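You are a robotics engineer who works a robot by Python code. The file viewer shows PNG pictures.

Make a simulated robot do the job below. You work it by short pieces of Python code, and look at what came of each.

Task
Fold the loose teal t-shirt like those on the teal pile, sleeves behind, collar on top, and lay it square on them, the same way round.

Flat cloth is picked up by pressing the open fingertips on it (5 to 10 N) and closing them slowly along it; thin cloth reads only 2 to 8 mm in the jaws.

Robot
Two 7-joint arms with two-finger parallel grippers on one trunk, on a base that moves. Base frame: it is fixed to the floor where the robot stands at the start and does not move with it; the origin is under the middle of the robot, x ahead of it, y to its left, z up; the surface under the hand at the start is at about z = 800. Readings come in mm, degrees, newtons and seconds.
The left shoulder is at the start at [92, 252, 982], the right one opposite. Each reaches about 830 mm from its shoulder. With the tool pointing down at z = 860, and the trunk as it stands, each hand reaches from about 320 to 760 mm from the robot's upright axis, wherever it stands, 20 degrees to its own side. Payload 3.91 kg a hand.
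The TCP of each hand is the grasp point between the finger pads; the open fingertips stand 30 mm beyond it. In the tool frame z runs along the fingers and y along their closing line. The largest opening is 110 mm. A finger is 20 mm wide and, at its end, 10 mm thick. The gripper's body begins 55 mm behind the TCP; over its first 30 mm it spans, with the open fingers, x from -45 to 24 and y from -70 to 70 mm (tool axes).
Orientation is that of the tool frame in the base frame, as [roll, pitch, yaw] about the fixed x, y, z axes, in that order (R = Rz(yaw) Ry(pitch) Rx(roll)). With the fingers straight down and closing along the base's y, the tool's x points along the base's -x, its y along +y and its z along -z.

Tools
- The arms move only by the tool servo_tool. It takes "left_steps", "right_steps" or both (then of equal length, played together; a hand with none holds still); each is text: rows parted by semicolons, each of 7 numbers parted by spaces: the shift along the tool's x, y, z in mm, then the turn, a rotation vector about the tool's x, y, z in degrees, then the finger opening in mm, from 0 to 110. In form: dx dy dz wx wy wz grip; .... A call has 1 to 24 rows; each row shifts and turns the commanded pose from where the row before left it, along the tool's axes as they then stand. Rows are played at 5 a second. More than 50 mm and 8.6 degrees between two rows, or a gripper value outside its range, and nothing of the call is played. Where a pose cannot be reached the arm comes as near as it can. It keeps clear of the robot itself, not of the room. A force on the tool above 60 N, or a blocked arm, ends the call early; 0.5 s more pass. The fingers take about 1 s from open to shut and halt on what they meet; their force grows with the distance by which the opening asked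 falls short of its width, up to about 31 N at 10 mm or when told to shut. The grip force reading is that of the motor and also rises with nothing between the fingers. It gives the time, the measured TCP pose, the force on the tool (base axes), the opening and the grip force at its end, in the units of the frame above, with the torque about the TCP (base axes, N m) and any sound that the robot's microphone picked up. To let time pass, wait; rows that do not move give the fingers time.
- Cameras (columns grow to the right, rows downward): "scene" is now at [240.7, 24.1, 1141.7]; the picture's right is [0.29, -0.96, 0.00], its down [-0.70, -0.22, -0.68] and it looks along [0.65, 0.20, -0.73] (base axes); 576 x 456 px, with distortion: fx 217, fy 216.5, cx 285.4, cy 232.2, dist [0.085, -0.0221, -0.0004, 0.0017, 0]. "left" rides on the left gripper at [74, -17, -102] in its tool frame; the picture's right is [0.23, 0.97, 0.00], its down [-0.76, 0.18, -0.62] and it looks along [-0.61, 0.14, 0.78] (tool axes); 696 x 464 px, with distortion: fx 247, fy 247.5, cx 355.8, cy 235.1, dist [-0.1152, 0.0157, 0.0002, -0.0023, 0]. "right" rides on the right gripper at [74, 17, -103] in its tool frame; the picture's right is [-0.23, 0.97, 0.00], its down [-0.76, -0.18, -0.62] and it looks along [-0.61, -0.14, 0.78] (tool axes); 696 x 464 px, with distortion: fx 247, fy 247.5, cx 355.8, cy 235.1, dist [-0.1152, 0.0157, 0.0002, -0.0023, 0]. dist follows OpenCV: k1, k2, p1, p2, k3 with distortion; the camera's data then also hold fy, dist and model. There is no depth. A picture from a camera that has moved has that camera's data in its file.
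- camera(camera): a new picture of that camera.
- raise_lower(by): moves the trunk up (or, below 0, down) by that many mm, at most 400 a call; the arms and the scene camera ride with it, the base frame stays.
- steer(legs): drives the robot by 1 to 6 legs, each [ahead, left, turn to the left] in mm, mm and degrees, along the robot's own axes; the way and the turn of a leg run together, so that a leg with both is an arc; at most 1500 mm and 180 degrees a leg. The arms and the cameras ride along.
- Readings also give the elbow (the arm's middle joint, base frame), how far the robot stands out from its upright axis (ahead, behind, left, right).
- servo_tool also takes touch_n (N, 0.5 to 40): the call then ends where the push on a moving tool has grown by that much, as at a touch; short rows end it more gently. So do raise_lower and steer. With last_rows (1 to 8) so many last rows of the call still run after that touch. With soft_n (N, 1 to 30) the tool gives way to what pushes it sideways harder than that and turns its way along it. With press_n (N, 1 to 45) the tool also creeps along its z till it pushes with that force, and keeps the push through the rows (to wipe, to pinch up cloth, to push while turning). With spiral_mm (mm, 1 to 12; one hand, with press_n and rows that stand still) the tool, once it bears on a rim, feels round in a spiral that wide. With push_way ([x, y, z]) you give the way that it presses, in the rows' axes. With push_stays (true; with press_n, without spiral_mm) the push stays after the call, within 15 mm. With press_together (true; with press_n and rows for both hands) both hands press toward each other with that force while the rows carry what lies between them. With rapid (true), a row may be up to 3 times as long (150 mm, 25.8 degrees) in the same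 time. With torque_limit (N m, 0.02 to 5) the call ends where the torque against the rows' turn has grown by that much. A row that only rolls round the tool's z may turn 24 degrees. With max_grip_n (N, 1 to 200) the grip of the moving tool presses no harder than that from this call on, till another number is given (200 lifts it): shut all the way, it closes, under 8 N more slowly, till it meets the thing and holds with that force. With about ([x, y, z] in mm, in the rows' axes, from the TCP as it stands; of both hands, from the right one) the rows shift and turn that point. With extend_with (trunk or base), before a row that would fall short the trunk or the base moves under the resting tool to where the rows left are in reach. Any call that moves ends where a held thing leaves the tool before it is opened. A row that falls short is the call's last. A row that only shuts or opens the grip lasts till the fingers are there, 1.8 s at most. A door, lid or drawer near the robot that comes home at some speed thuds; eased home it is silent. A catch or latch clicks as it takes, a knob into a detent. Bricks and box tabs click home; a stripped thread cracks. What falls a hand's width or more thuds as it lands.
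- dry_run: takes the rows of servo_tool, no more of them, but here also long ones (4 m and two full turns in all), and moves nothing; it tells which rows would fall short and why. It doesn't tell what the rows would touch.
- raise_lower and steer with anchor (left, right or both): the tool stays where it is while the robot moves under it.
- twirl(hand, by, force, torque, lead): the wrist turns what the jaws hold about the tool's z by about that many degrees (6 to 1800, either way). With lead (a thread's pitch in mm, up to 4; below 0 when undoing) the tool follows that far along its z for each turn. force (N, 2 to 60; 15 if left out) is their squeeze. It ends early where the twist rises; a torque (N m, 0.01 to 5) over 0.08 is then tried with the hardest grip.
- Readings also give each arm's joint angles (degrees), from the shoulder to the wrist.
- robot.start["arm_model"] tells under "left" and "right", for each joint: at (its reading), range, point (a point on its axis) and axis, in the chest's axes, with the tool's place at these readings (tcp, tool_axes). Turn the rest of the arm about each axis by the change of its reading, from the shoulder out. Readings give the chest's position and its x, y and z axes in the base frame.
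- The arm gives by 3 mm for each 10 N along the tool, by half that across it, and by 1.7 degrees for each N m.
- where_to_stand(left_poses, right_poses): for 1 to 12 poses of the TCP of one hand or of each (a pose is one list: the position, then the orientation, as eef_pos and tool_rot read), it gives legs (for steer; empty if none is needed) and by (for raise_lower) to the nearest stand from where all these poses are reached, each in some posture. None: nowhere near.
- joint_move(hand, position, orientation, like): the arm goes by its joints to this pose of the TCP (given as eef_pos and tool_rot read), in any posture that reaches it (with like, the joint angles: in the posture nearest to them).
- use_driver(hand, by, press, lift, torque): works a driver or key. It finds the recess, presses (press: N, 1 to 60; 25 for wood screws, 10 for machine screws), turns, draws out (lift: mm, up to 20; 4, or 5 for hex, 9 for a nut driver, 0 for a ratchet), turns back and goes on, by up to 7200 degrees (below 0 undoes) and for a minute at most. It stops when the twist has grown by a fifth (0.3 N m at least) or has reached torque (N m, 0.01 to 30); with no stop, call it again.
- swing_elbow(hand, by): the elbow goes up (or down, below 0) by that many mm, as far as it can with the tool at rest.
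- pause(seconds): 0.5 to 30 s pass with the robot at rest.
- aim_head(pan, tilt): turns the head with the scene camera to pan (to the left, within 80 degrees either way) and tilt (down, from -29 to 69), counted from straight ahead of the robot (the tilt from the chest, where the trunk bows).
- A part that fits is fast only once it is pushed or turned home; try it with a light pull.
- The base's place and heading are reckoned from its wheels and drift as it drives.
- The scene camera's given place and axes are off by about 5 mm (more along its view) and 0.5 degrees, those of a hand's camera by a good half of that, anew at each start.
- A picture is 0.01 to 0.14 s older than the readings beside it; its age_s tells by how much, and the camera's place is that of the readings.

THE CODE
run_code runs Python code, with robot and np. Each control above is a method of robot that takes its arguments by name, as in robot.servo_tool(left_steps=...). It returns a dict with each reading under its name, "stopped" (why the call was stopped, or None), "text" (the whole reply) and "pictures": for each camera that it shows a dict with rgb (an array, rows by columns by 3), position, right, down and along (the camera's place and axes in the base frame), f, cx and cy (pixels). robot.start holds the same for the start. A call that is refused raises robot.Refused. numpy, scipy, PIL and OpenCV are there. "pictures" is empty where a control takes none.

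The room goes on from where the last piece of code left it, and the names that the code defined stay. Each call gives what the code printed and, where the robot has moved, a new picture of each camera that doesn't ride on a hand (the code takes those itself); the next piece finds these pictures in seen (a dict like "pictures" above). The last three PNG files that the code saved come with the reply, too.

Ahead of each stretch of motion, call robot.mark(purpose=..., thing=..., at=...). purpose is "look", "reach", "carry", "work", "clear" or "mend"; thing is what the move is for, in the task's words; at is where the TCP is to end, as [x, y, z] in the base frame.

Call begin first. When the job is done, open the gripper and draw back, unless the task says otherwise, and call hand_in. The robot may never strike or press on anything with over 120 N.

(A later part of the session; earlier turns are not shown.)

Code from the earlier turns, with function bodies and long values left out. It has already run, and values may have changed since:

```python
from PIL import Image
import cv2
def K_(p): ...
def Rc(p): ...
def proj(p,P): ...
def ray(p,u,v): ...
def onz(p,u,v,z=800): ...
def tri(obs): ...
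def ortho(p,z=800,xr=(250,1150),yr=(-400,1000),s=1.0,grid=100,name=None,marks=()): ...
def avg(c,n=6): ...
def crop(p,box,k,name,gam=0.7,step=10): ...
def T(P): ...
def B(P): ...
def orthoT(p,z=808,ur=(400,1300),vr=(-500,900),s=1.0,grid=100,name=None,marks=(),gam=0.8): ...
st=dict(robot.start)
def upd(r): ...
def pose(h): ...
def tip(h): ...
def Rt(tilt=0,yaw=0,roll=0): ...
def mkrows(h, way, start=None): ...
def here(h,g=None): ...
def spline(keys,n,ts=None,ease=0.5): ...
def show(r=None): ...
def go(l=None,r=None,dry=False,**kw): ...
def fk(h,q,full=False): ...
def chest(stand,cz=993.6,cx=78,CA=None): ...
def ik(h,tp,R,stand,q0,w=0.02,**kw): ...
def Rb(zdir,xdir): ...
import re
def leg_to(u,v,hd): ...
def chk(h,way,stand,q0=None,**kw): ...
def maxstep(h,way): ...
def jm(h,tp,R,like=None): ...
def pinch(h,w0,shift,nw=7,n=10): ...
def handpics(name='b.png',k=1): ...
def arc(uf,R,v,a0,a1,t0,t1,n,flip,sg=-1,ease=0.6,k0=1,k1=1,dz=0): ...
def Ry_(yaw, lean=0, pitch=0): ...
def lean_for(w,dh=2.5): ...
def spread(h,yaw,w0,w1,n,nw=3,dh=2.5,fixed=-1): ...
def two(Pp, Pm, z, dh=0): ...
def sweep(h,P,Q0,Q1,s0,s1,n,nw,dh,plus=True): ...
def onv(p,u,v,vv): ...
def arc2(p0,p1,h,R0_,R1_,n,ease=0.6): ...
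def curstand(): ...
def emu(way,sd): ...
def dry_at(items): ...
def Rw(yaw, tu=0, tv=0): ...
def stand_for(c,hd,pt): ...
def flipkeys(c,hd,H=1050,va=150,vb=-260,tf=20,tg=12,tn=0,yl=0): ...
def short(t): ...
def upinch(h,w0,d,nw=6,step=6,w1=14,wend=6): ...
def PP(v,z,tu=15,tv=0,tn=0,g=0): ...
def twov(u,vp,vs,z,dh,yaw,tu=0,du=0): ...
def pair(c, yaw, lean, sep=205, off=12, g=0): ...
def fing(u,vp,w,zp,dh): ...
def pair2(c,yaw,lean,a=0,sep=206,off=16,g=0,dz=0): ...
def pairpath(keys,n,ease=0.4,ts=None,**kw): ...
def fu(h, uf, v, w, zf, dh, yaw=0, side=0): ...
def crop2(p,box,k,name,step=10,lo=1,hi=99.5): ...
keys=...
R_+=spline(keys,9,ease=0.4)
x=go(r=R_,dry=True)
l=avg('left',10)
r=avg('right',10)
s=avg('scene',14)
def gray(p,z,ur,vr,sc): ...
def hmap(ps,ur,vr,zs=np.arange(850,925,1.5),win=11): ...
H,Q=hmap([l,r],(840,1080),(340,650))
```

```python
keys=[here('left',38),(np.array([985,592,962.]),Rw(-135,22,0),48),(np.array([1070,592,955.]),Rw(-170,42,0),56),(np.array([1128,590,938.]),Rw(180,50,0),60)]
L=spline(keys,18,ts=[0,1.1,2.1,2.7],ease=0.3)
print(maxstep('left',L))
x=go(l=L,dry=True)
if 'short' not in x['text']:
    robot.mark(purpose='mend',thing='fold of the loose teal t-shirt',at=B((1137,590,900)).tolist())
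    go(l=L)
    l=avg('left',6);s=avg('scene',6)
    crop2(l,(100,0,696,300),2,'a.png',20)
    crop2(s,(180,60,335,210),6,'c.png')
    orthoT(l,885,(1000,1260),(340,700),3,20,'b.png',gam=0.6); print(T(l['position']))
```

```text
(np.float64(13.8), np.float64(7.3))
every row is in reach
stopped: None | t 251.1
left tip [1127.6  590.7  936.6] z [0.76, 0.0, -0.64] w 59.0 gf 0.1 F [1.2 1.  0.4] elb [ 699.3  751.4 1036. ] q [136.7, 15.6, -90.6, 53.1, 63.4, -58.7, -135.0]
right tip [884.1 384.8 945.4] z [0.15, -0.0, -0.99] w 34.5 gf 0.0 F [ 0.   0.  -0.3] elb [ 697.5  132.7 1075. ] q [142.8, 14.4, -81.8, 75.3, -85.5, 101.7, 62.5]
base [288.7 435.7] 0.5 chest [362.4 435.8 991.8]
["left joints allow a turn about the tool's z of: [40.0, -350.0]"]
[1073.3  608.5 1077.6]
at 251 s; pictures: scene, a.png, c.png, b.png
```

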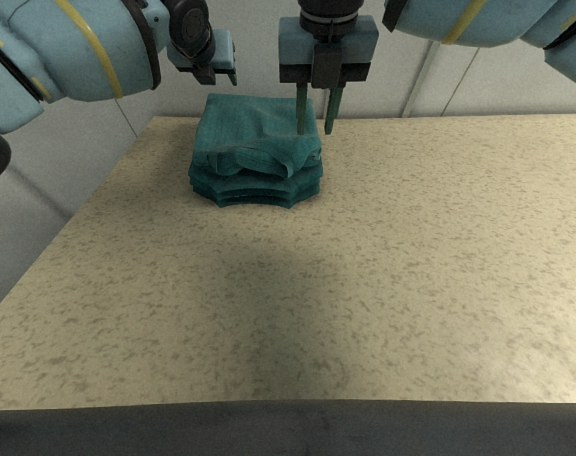

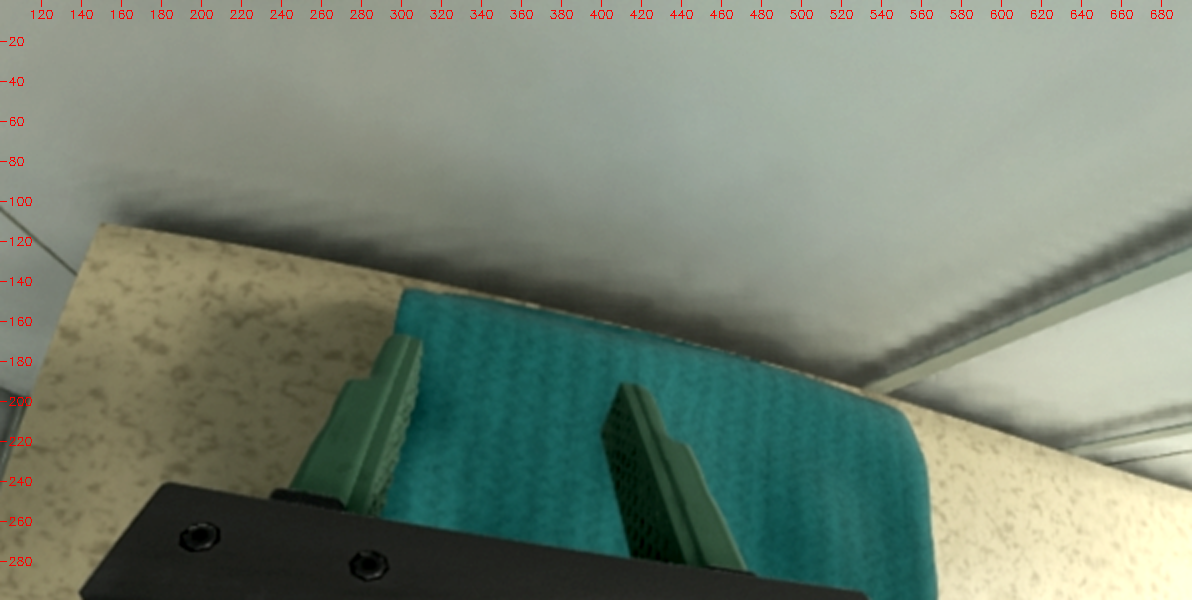

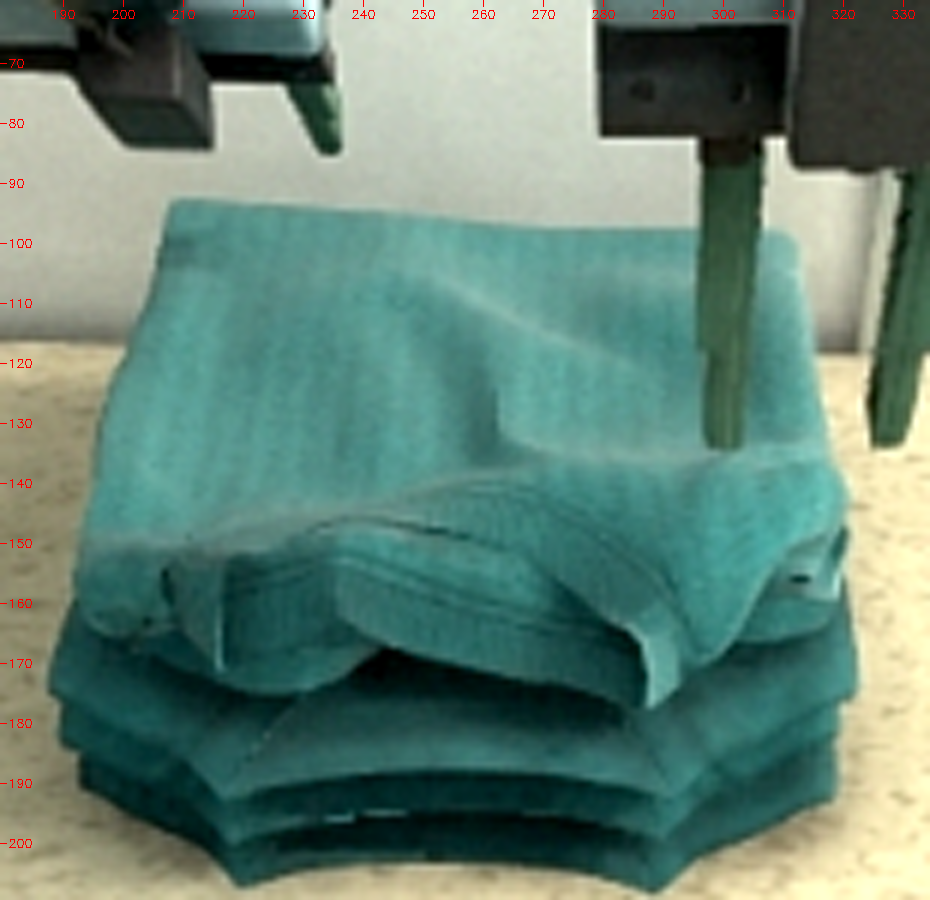

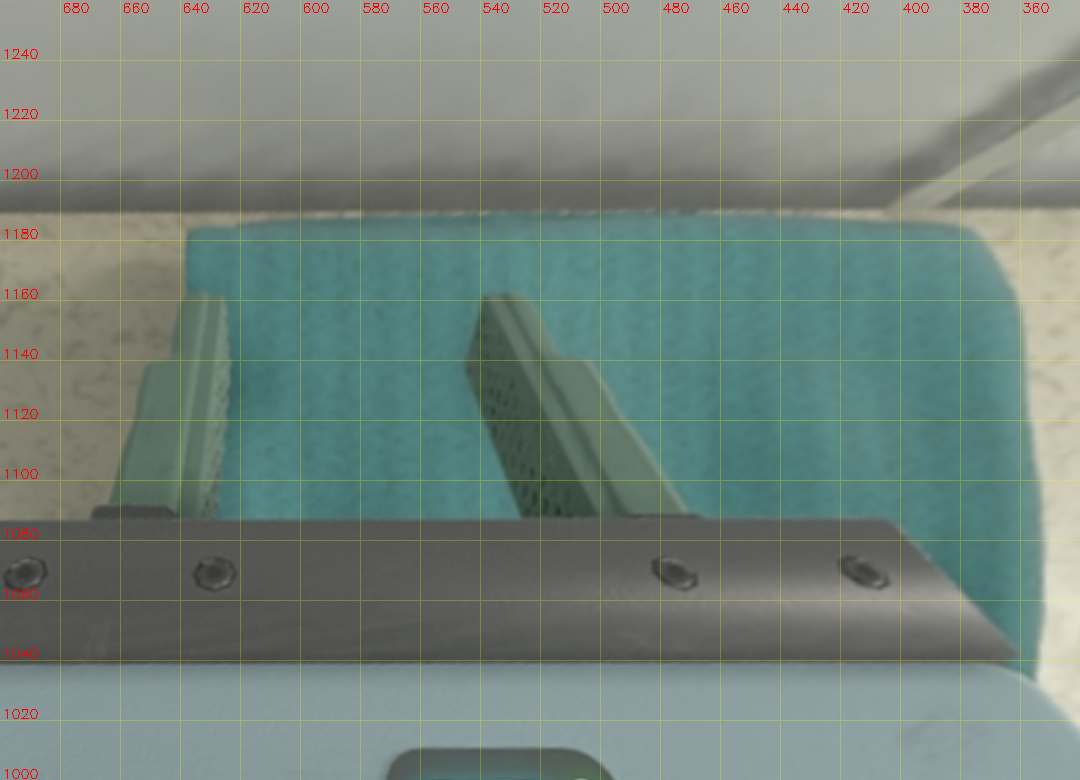

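```python
for nm,o in [('far L',[(l,302,144),(s,208.3,93)]),('far R',[(l,551,206),(s,310,98.3)])]:
    X,e=tri(o);print(nm,T(X).round(0),np.round(e,1))
crop2(l,(280,125,570,230),4,'a.png',20)
```

```text
far L [1175.  641.  896.] [5.3 5.3]
far R [1183.  377.  884.] [1.6 1.6]
at 251 s; pictures: a.png
```

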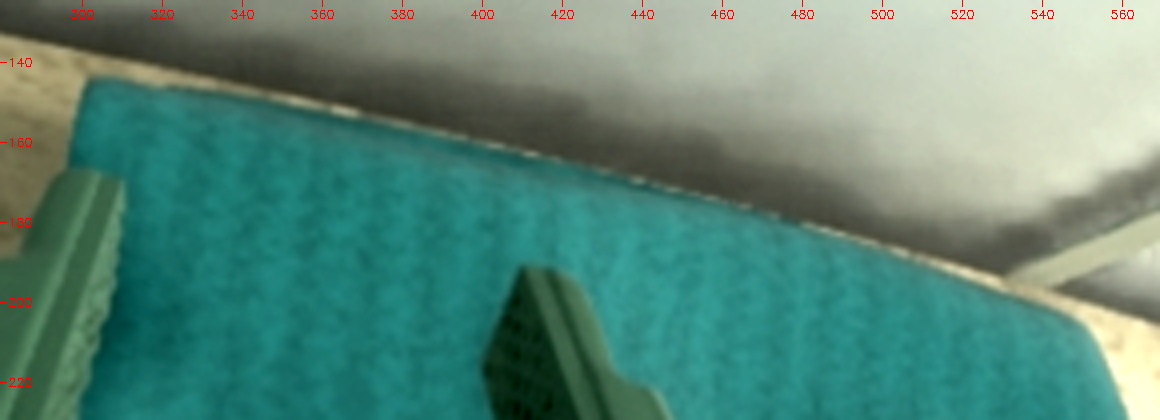

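```python
Rl=Rw(180,50,0)
robot.mark(purpose='work',thing='fold of the loose teal t-shirt',at=B((1148,587,900)).tolist())
L=[(np.array([1142,589,922.]),Rl,60),(np.array([1154,588,908.]),Rl,60),(np.array([1161,587,899.]),Rl,60),(np.array([1166,587,891.]),Rl,60),(np.array([1169,587,885.]),Rl,60),(np.array([1171,587,880.]),Rl,60)]
x=go(l=L,touch_n=4)
l=avg('left',4);s=avg('scene',4)
crop2(l,(200,60,640,280),2,'a.png',20)
crop2(s,(180,60,335,210),6,'c.png')
```

```text
stopped: None | t 254.6
left tip [1171.   586.1  880.4] z [0.76, -0.0, -0.65] w 59.0 gf 0.0 F [1.1 1.3 1.4] elb [ 709.6  679.1 1001. ] q [130.2, 3.2, -87.9, 26.8, 66.1, -49.1, -148.5]
right tip [884.1 384.6 945.4] z [0.15, -0.0, -0.99] w 34.5 gf 0.1 F [0.1 0.1 0. ] elb [ 697.5  132.7 1075. ] q [142.8, 14.4, -81.8, 75.3, -85.5, 101.7, 62.5]
base [288.7 435.7] 0.5 chest [362.5 435.6 991.8]
["left joints allow a turn about the tool's z of: [20.0, -330.0]"]
at 255 s; pictures: scene, a.png, c.png
```

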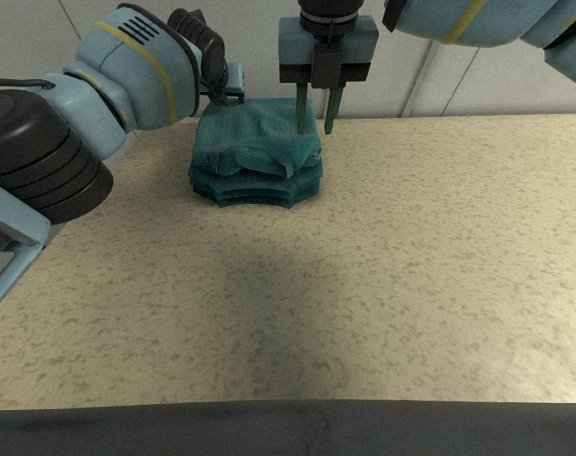

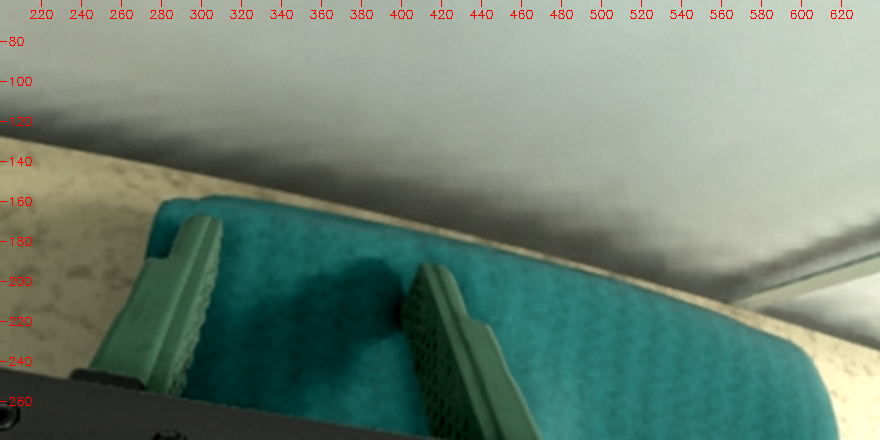

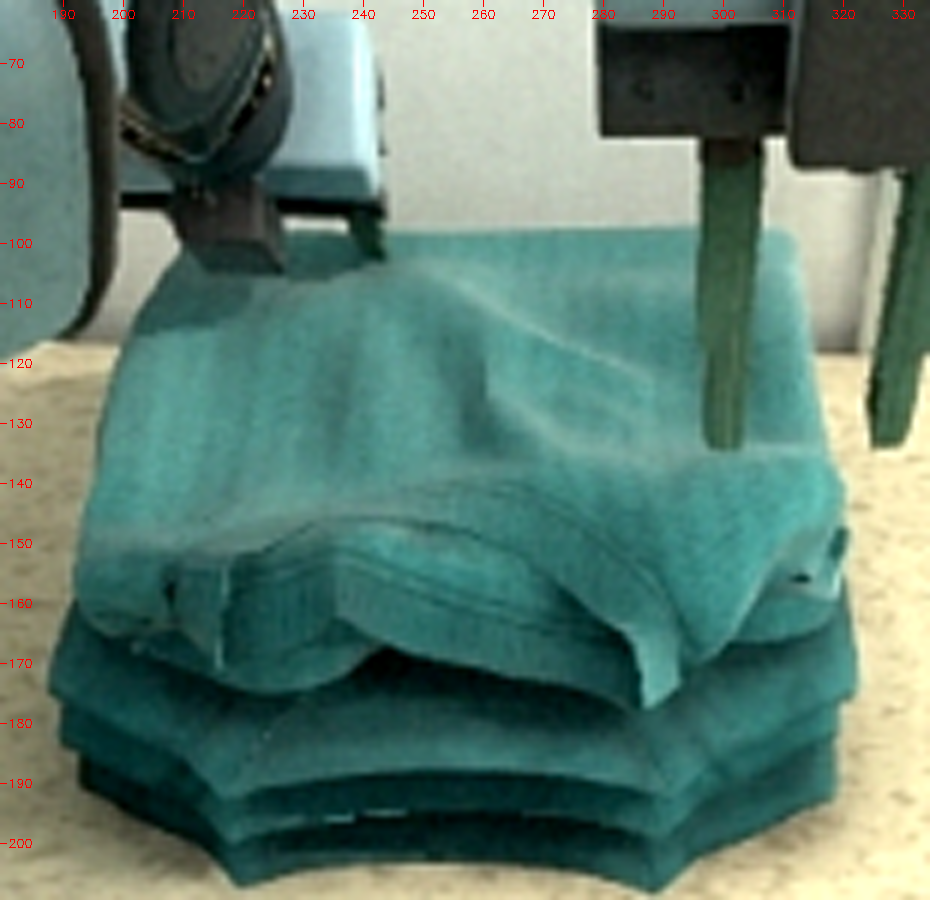

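```python
L=[(np.array([1174,586,877.]),Rw(180,50.5,0),60),(np.array([1178,586,875.]),Rw(180,51,0),60),(np.array([1181,586,875.]),Rw(180,52,0),60)]
x=go(l=L,touch_n=4)
keys=[here('left',60),(np.array([1168,586,915.]),Rw(180,51,0),60),(np.array([1080,582,950.]),Rw(180,44,0),52),(np.array([950,575,955.]),Rw(180,27,0),42),(np.array([868,570,935.]),Rw(180,15,0),36)]
L=spline(keys,18,ts=[0,0.9,2,3.2,4.2],ease=0.3)
print(maxstep('left',L))
x=go(l=L,dry=True)
if 'short' not in x['text']:
    robot.mark(purpose='mend',thing='collar of the loose teal t-shirt',at=B((860,570,964)).tolist())
    go(l=L)
    l=avg('left',6);s=avg('scene',6);r=avg('right',6)
    crop2(l,(230,60,480,270),4,'a.png',10)
    crop2(s,(180,60,335,210),6,'c.png')
    orthoT(l,885,(820,1020),(340,660),3.5,20,'b.png',gam=0.6); print(T(l['position']))
```

```text
stopped: None | t 256.9
left tip [1180.6  586.5  875.5] z [0.79, 0.0, -0.62] w 59.0 gf 0.2 F [-0.1  1.   2.3] elb [709.  662.6 995.1] q [129.1, 0.3, -87.3, 20.6, 66.2, -45.1, -151.8]
right tip [883.8 384.7 945.6] z [0.15, -0.0, -0.99] w 34.5 gf 0.1 F [ 0.3 -0.1 -0.3] elb [ 697.5  132.7 1075. ] q [142.8, 14.4, -81.8, 75.3, -85.5, 101.7, 62.5]
base [288.7 435.7] 0.5 chest [362.1 435.7 991.9]
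["left joints allow a turn about the tool's z of: [20.0, -330.0]"]
(np.float64(29.1), np.float64(3.8))
every row is in reach
stopped: None | t 261.9
left tip [868.7 568.7 933. ] z [0.26, -0.0, -0.96] w 35.0 gf 0.1 F [1.  0.6 0.1] elb [ 661.8  830.8 1077. ] q [145.2, 30.0, -86.6, 94.3, 93.2, -94.5, -115.9]
right tip [884.2 384.7 945.4] z [0.15, -0.0, -0.99] w 34.5 gf 0.1 F [-0.2  0.1 -0.4] elb [ 697.5  132.7 1075. ] q [142.8, 14.4, -81.7, 75.3, -85.5, 101.7, 62.5]
base [288.7 435.7] 0.5 chest [362.5 435.6 991.7]
["left joints allow a turn about the tool's z of: [50.0, -290.0]"]
[ 904.5  587.1 1079.3]
at 262 s; pictures: scene, a.png, c.png, b.png
```

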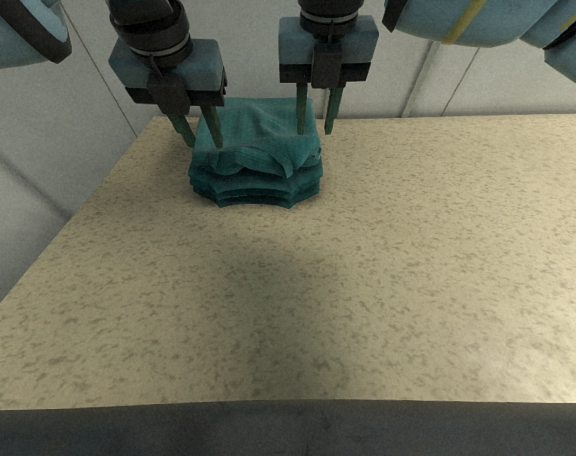

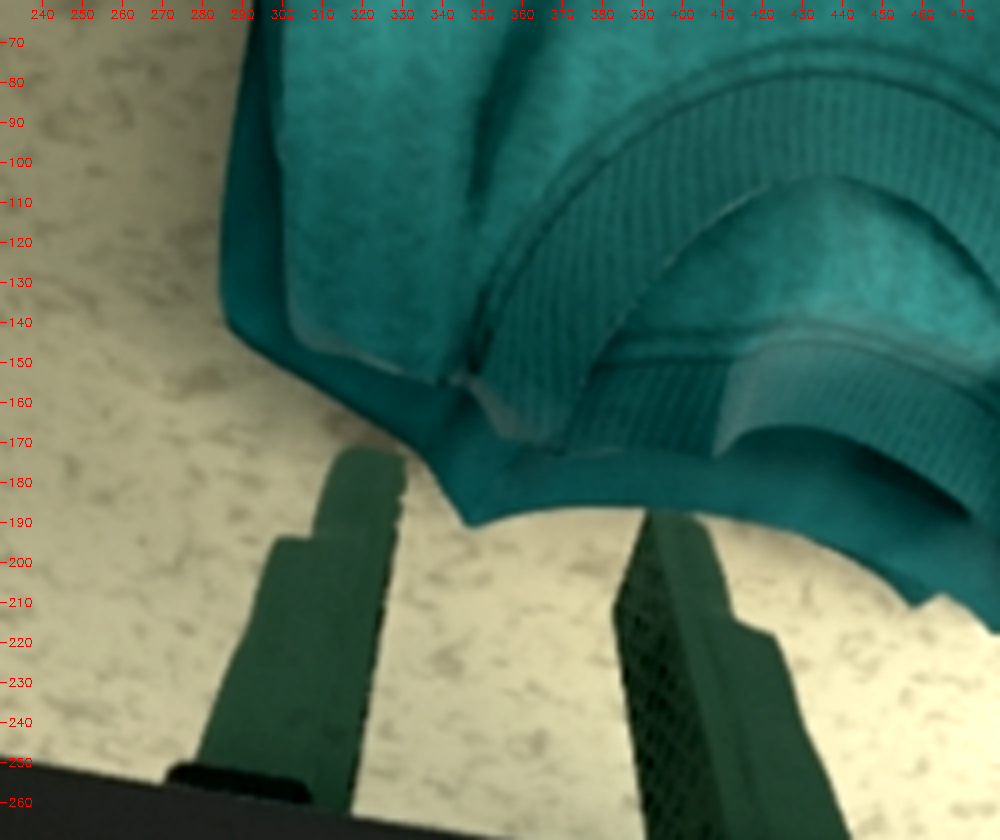

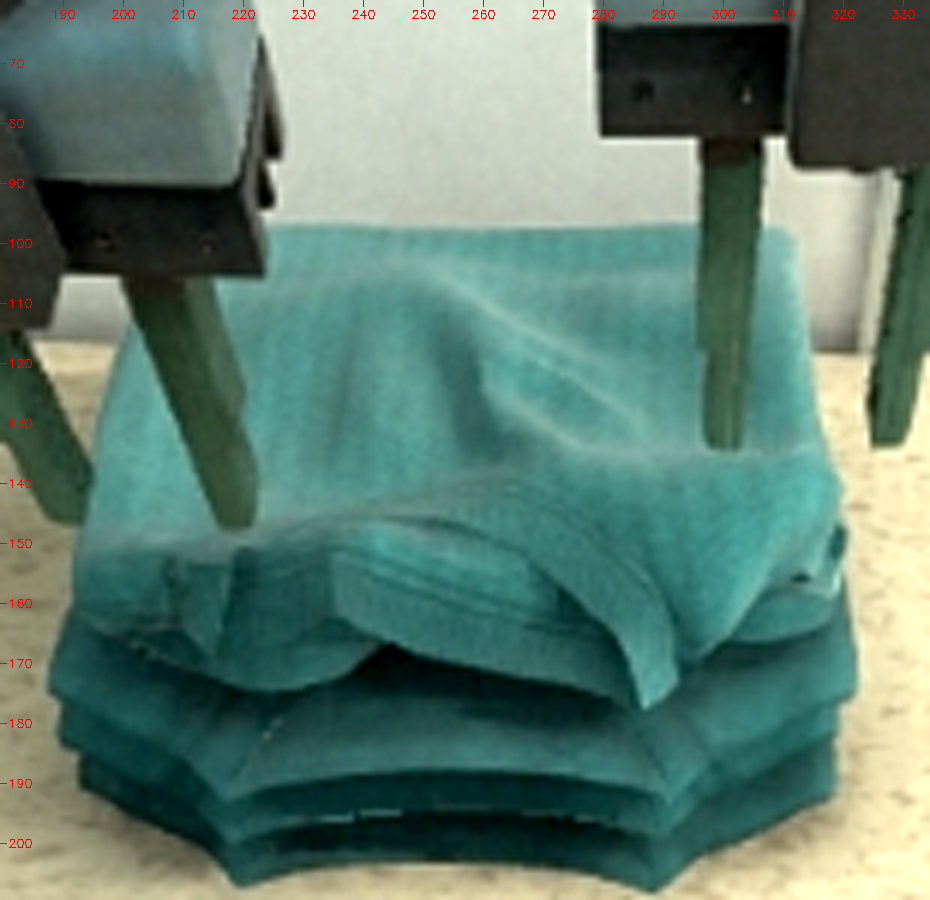

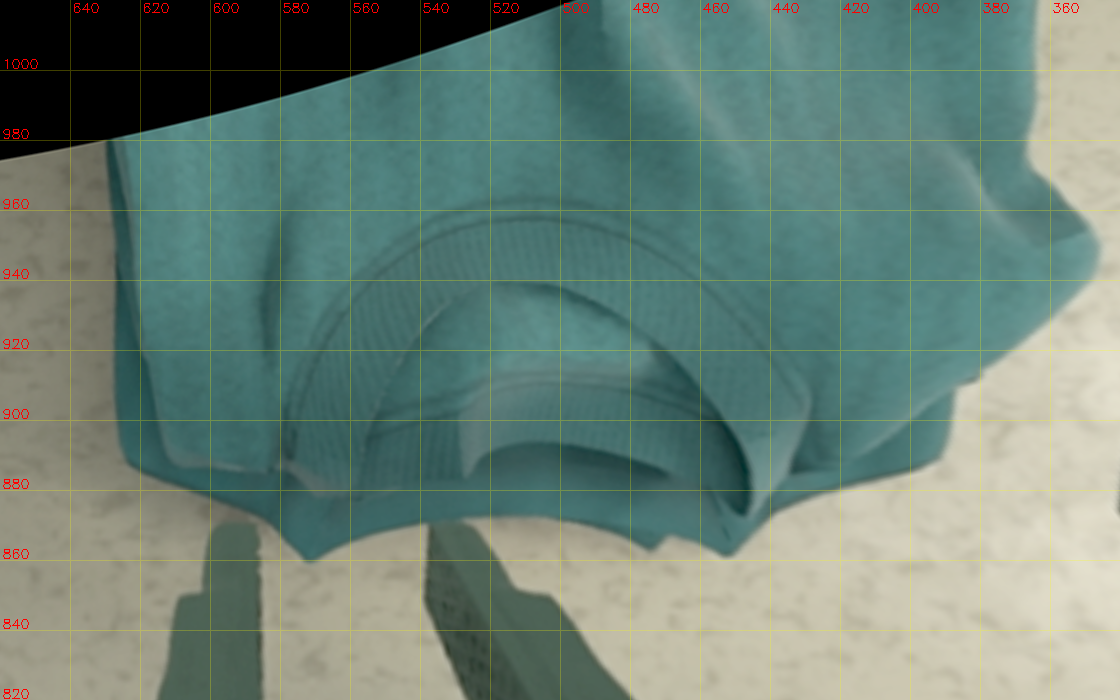

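```python
l=avg('left',12);r=avg('right',12);s=avg('scene',12)
def gray(p,z,ur,vr,sc):
    a=orthoT(p,z,ur,vr,sc,0,gam=1).astype(np.float32)
    m=(a[...,1]>a[...,0]*1.35)&(a[...,2]>a[...,1]*0.8)&(a[...,1]>15)
    g=np.log(a[...,1]+5); g=cv2.GaussianBlur(g,(0,0),1.2)-cv2.GaussianBlur(g,(0,0),4)
    return g,cv2.erode(m.astype(np.uint8),np.ones((7,7),np.uint8))>0
H,Q=hmap([l,r],(840,1080),(340,650),zs=np.arange(852,925,1.0),win=8)
print('v:  ',' '.join(f'{v:4d}' for v in range(620,360,-20)))
for u in range(1030,860,-15): print(f'{u:4d}',' '.join(f'{H[1080-u,650-v]:4.0f}' if Q[1080-u,650-v]>0.33 else '   .' for v in range(620,360,-20)))
A=[orthoT(p,895,(830,1010),(340,660),2.6,20,gam=0.6) for p in (l,r)]
Image.fromarray(np.vstack(A)).save('a.png')
crop2(s,(185,90,330,200),8,'c.png')
```

```text
v:    620  600  580  560  540  520  500  480  460  440  420  400  380
1030    .    .    .    .    .    .    .  859  858    .    .    .    .
1015    .    .    .    .    .    .  862  895  897    .    .    .    .
1000    .    .    .    .  870  883  885  894  919  884    .    .    .
 985  856    .  877  877  869  882  884  893  896  920  912    .    .
 970  857  855  889  888  915  922  892  895  870  855    .    .    .
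 955  856    .  901  916    .    .    .  900  884  898  875    .    .
 940  875  884  882  871    .    .    .  900    .  908    .  864    .
 925    .    .  885    .  910    .    .    .    .    .  871    .    .
 910  882    .  890    .    .    .    .    .    .  883    .    .    .
 895    .    .    .    .    .    .    .    .  883  880    .  867    .
 880    .    .    .    .    .    .    .  884    .    .    .    .    .
 865    .    .    .    .    .    .    .    .    .    .    .    .    .
at 262 s; pictures: a.png, c.png
```

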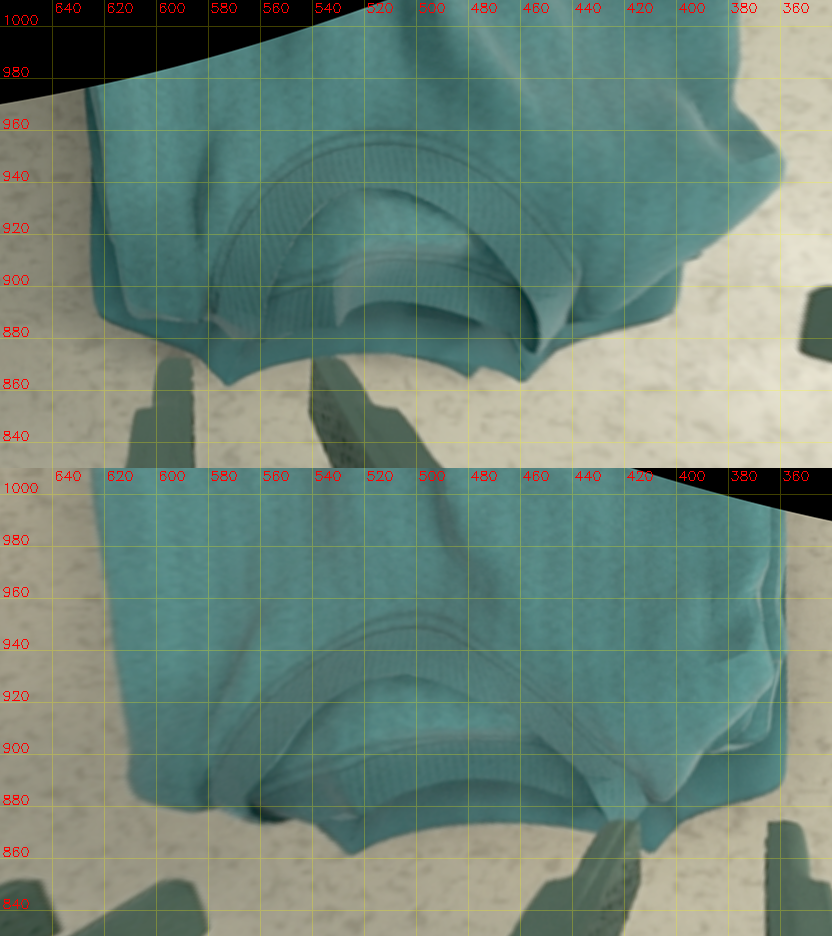

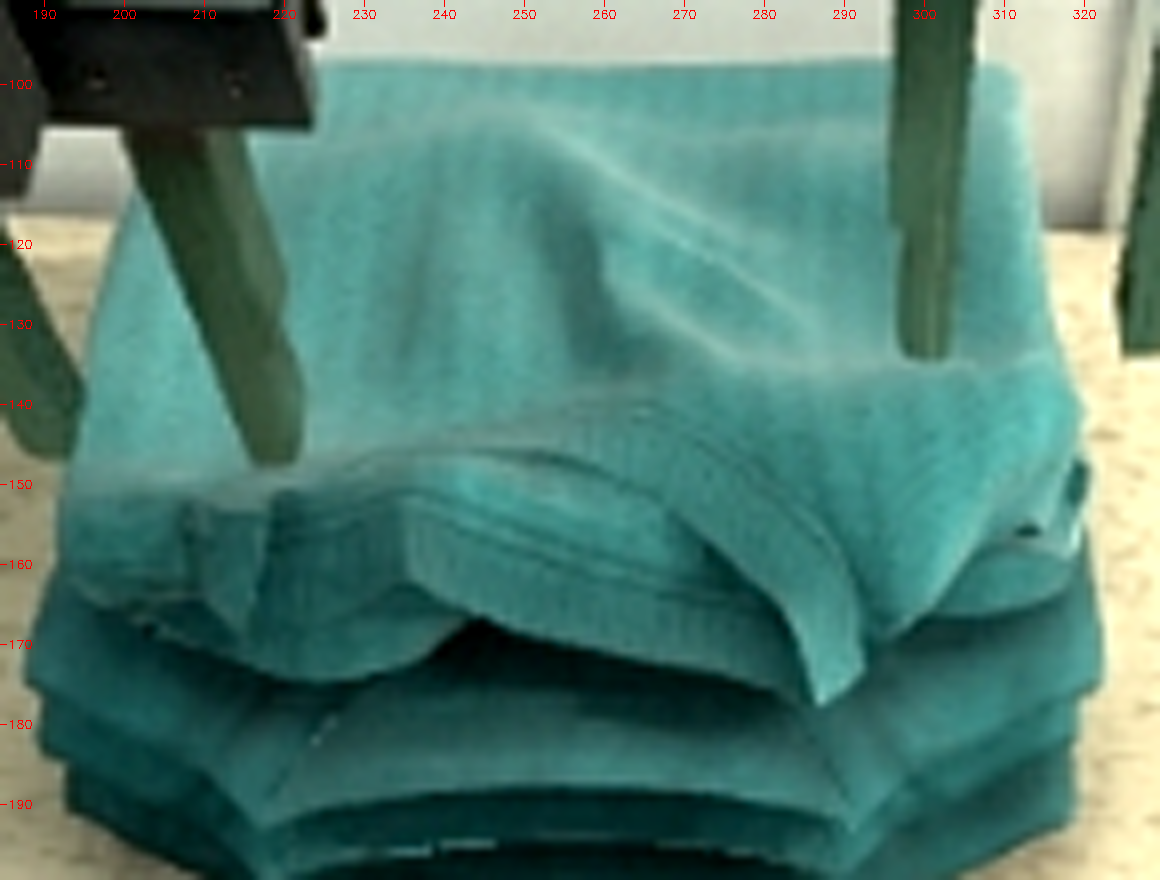

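```python
l=avg('left',6)
for nm,o in [('L tip',[(l,368,172),(s,215.5,169)]),('junction',[(l,346,153),(s,207.5,157)]),('rib knee',[(l,408.5,173),(s,235.5,162)]),('lobe',[(l,392,172.5),(s,225,174.5)])]:
    X,e=tri(o);print(nm,T(X).round(0),np.round(e,1))
Rl=Rw(180,15,0)
L=[(np.array([872,567,916.]),Rl,30),(np.array([876,566,899.]),Rl,27),(np.array([879,565.5,886.]),Rl,26),(np.array([881,565,878.]),Rl,26),(np.array([881,565,877.]),Rl,26)]
robot.mark(purpose='mend',thing='collar of the loose teal t-shirt',at=B((873,565,906)).tolist())
go(l=L)
l=avg('left',6);s=avg('scene',6);r=avg('right',6)
crop2(l,(270,100,450,250),6,'a.png',10)
crop2(s,(185,120,275,200),11,'c.png')
```

```text
L tip [875. 565. 883.] [7. 7.]
junction [888. 582. 898.] [3.1 3.1]
rib knee [884. 532. 892.] [2.8 2.8]
lobe [876. 547. 873.] [10.5 10.5]
stopped: None | t 263.5
left tip [881.1 565.5 877.1] z [0.26, 0.01, -0.97] w 26.0 gf 0.0 F [0.7 0.6 0.3] elb [ 670.8  829.2 1052.9] q [140.3, 29.6, -89.9, 94.7, 88.8, -89.8, -115.3]
right tip [884.2 384.7 945.2] z [0.15, -0.0, -0.99] w 34.5 gf 0.0 F [ 0.1 -0.1 -0.2] elb [ 697.5  132.7 1075. ] q [142.6, 14.5, -81.8, 75.3, -85.6, 101.6, 62.5]
base [288.7 435.7] 0.5 chest [362.2 435.9 993.2]
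["left joints allow a turn about the tool's z of: [50.0, -290.0]"]
at 264 s; pictures: scene, a.png, c.png
```

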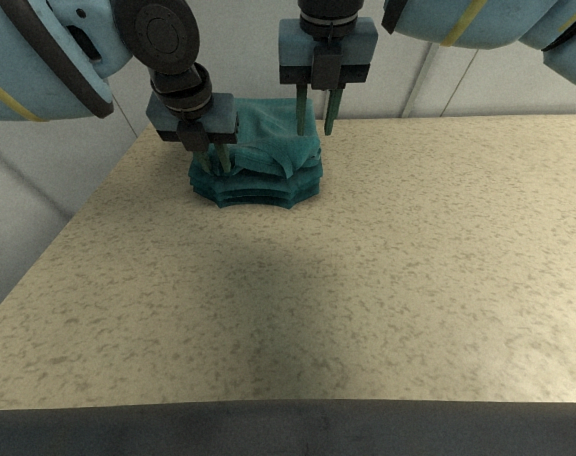

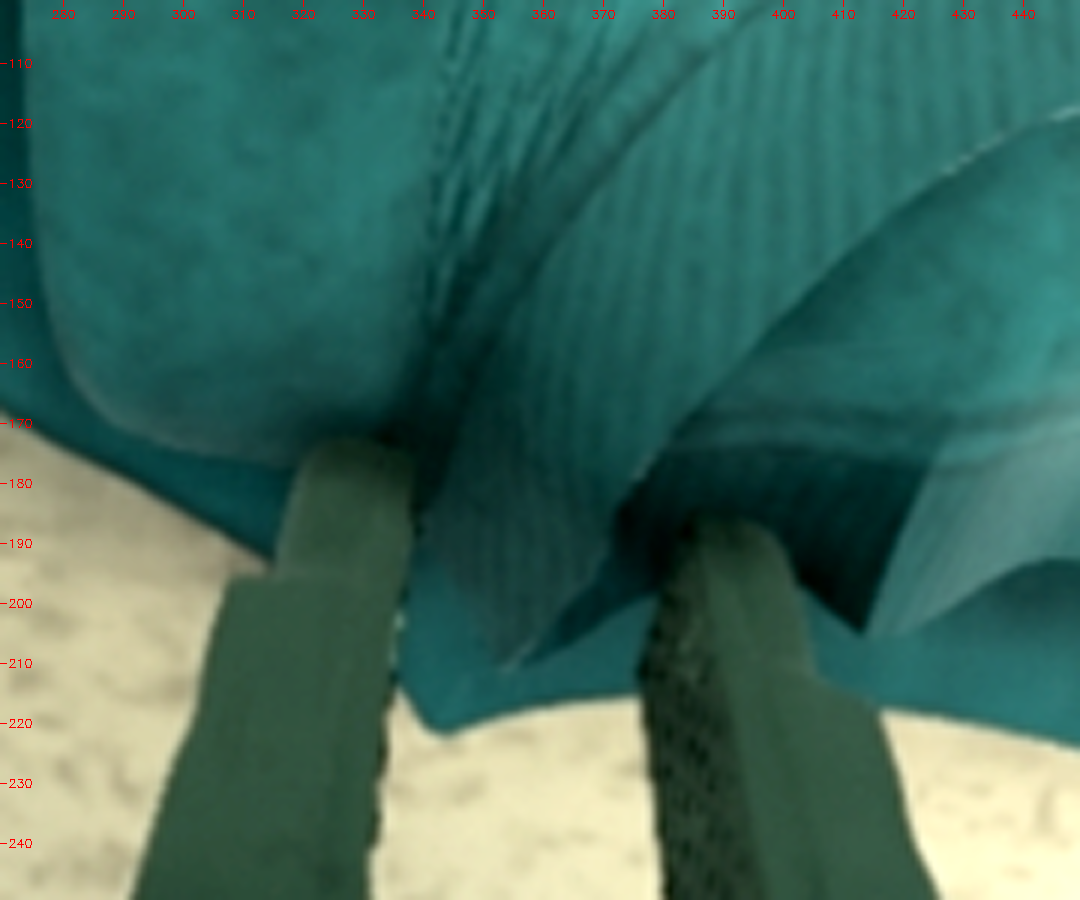

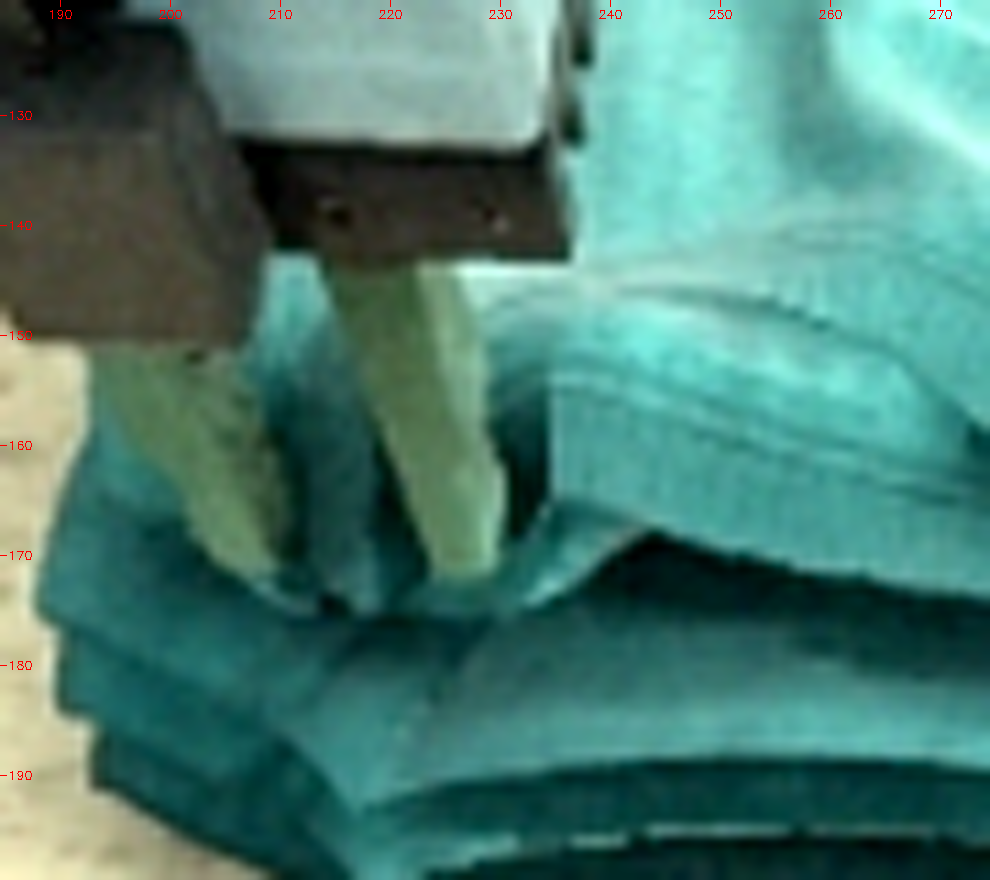

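```python
t=tip('left'); Rl=Rw(180,15,0)
L=[(np.array([879,566,877.]),Rl,18),(np.array([878,566,877.]),Rl,12),(np.array([878,566,877.]),Rl,0)]
go(l=L)
if st['left_grip_width']>0.8:
    keys=[here('left',0),(np.array([872,568,884.]),Rw(180,17,-2),0),(np.array([862,571,884.]),Rw(180,20,-5),0),(np.array([855,573,878.]),Rw(180,22,-8),0)]
    robot.mark(purpose='mend',thing='collar of the loose teal t-shirt',at=B((844,577,906)).tolist())
    go(l=spline(keys,7,ease=0.4))
l=avg('left',6);s=avg('scene',6);r=avg('right',6)
orthoT(l,885,(820,1000),(340,660),3.5,20,'a.png',gam=0.6)
orthoT(r,885,(820,1060),(340,660),3.5,20,'b.png',gam=0.6)
crop2(s,(180,80,335,210),7,'c.png')
```

```text
stopped: None | t 269.2
left tip [878.5 566.1 877. ] z [0.26, -0.01, -0.97] w 3.2 gf 4.1 F [1.2 0.7 0.4] elb [ 668.8  833.  1051.1] q [140.1, 30.4, -89.5, 95.7, 88.9, -89.3, -115.3]
right tip [884.2 384.7 945.4] z [0.15, -0.0, -0.99] w 34.5 gf 0.0 F [-0.1  0.2 -0.3] elb [ 697.5  132.7 1075. ] q [142.6, 14.5, -81.8, 75.3, -85.6, 101.6, 62.5]
base [288.7 435.7] 0.5 chest [362.2 436.  993.1]
["left joints allow a turn about the tool's z of: [50.0, -280.0]"]
stopped: None | t 271.0
left tip [854.3 572.7 878.2] z [0.37, -0.12, -0.92] w 3.5 gf 4.4 F [1.9 0.4 0.4] elb [ 644.9  877.8 1039.1] q [138.5, 39.3, -87.1, 109.8, 83.7, -82.4, -107.7]
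right tip [884.2 384.8 945.3] z [0.15, -0.0, -0.99] w 34.5 gf 0.1 F [ 0.   0.1 -0.3] elb [ 697.1  132.1 1075. ] q [142.6, 14.5, -81.8, 75.3, -85.6, 101.6, 62.5]
base [288.7 435.7] 0.5 chest [362.2 436.1 993.1]
["left joints allow a turn about the tool's z of: [60.0, -280.0]"]
at 272 s; pictures: scene, a.png, b.png, c.png
```

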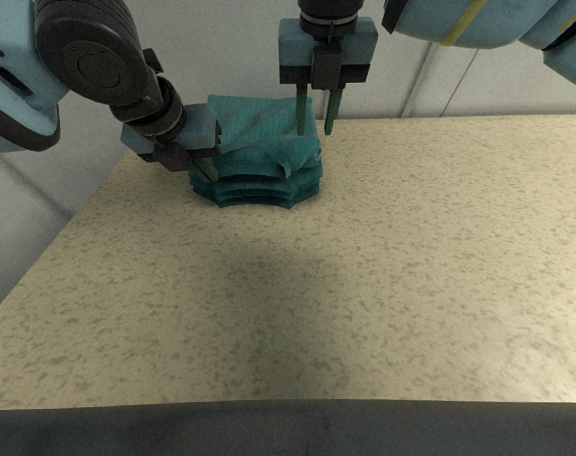

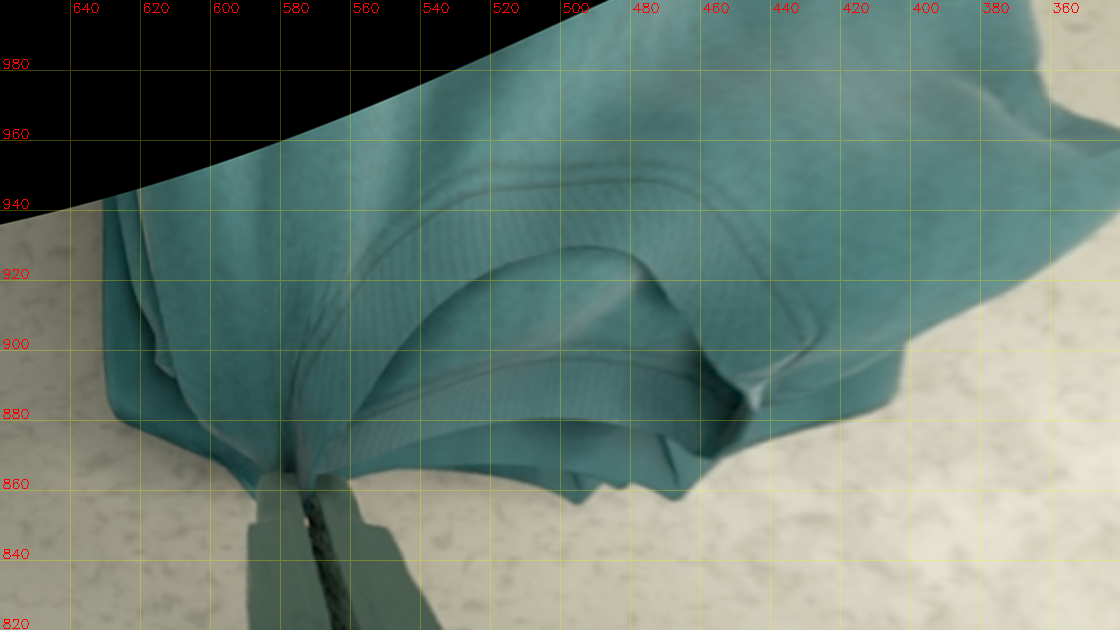

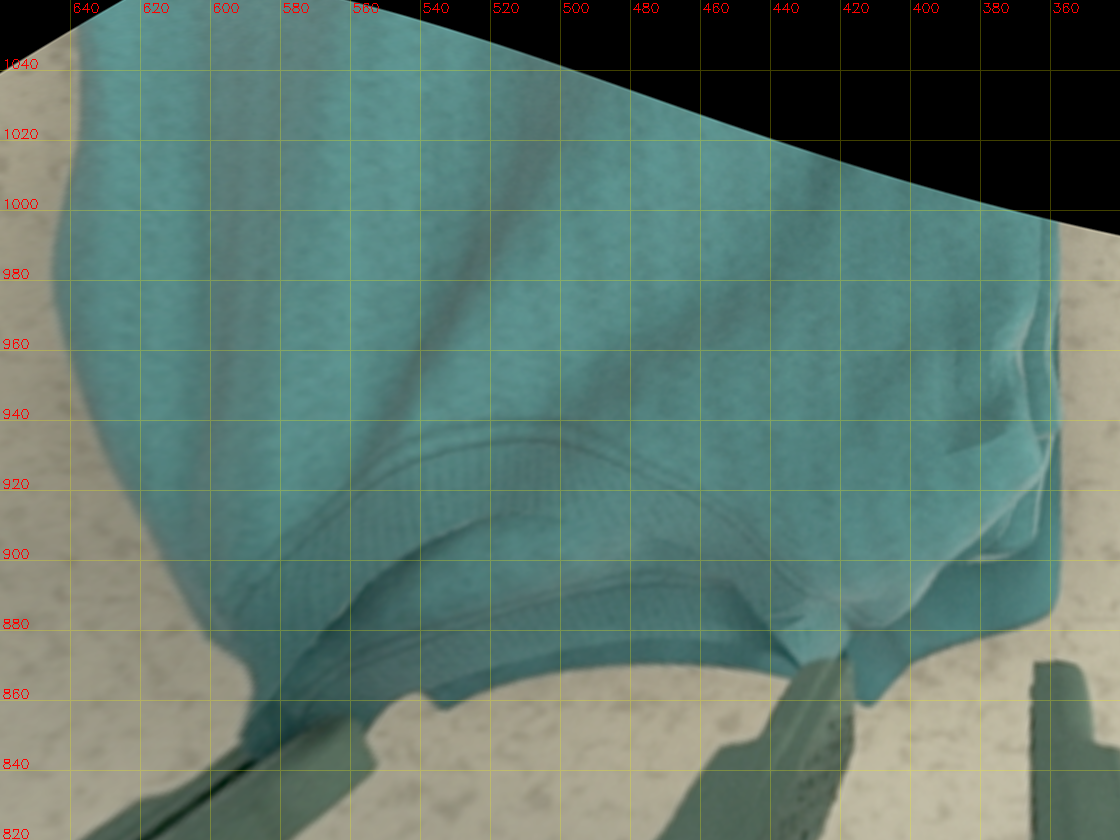

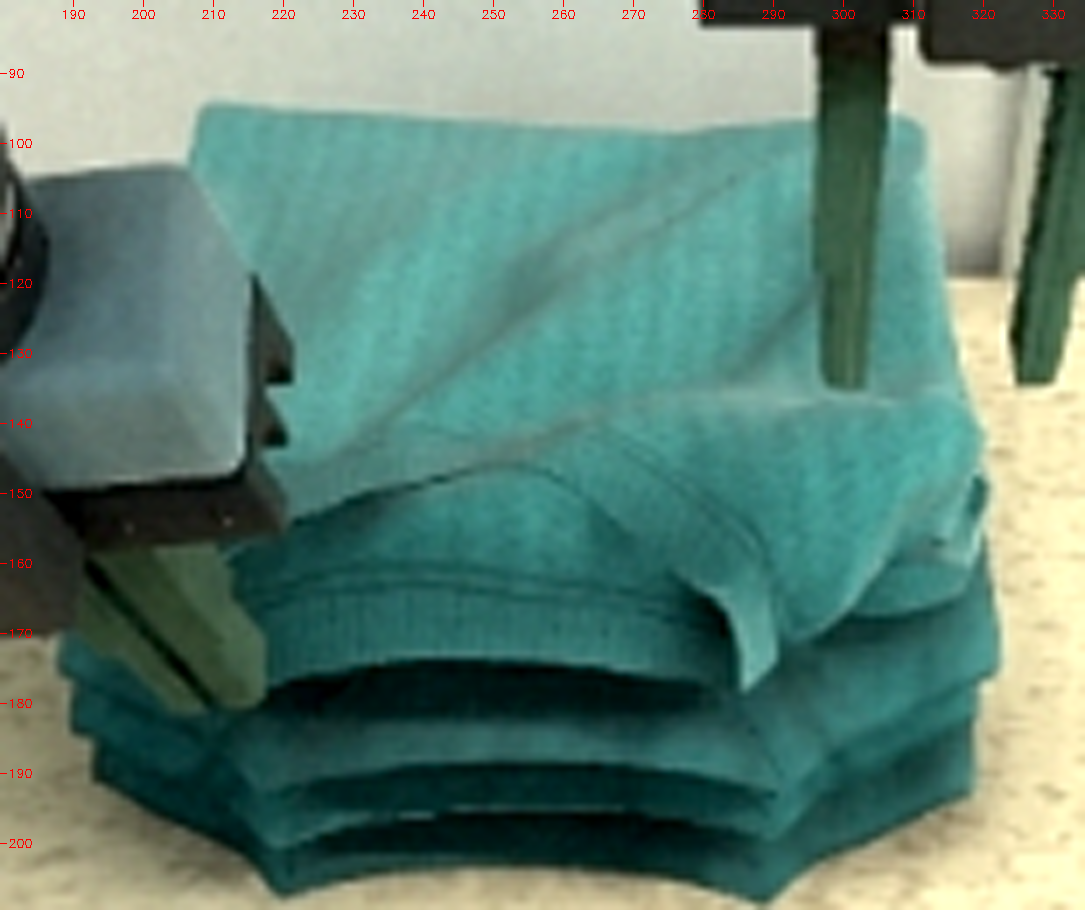

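```python
L=[(np.array([856,571,873.]),Rw(180,22,-12),0),(np.array([857,570,869.]),Rw(180,22,-16),0),(np.array([857,570,869.]),Rw(180,22,-16),14),(np.array([857,570,869.]),Rw(180,22,-16),20)]
keys=[L[-1],(np.array([846,577,893.]),Rw(180,23,-14),22),(np.array([835,600,945.]),Rw(180,30,-12),34),(np.array([830,640,1010.]),Rw(180,40,-12),50)]
L+=spline(keys,10,ease=0.4)
x=go(l=L,dry=True)
if 'short' not in x['text']:
    robot.mark(purpose='clear',thing='loose teal t-shirt',at=B(L[-1][0]-30*L[-1][1][:,2]).tolist())
    go(l=L)
    l=avg('left',6);s=avg('scene',8);r=avg('right',6)
    orthoT(l,885,(800,1240),(320,680),2.2,50,'a.png',gam=0.6)
    crop2(r,(200,40,500,280),4,'b.png')
    crop2(s,(180,80,335,210),7,'c.png')
```

```text
every row is in reach
stopped: None | t 283.0
left tip [ 830.1  641.3 1010.5] z [0.64, -0.16, -0.75] w 50.2 gf 0.1 F [1.6 0.5 0.7] elb [ 573.6  942.5 1068.8] q [149.3, 54.2, -78.6, 120.9, 83.2, -83.8, -106.8]
right tip [884.4 384.7 945.1] z [0.15, -0.0, -0.99] w 34.5 gf 0.0 F [-0.2 -0.  -0.1] elb [ 697.2  133.1 1075. ] q [142.8, 14.4, -81.8, 75.2, -85.4, 101.6, 62.4]
base [288.7 435.7] 0.5 chest [362.6 435.6 992.1]
["left joints allow a turn about the tool's z of: [60.0, -280.0]"]
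at 283 s; pictures: scene, a.png, b.png, c.png
```

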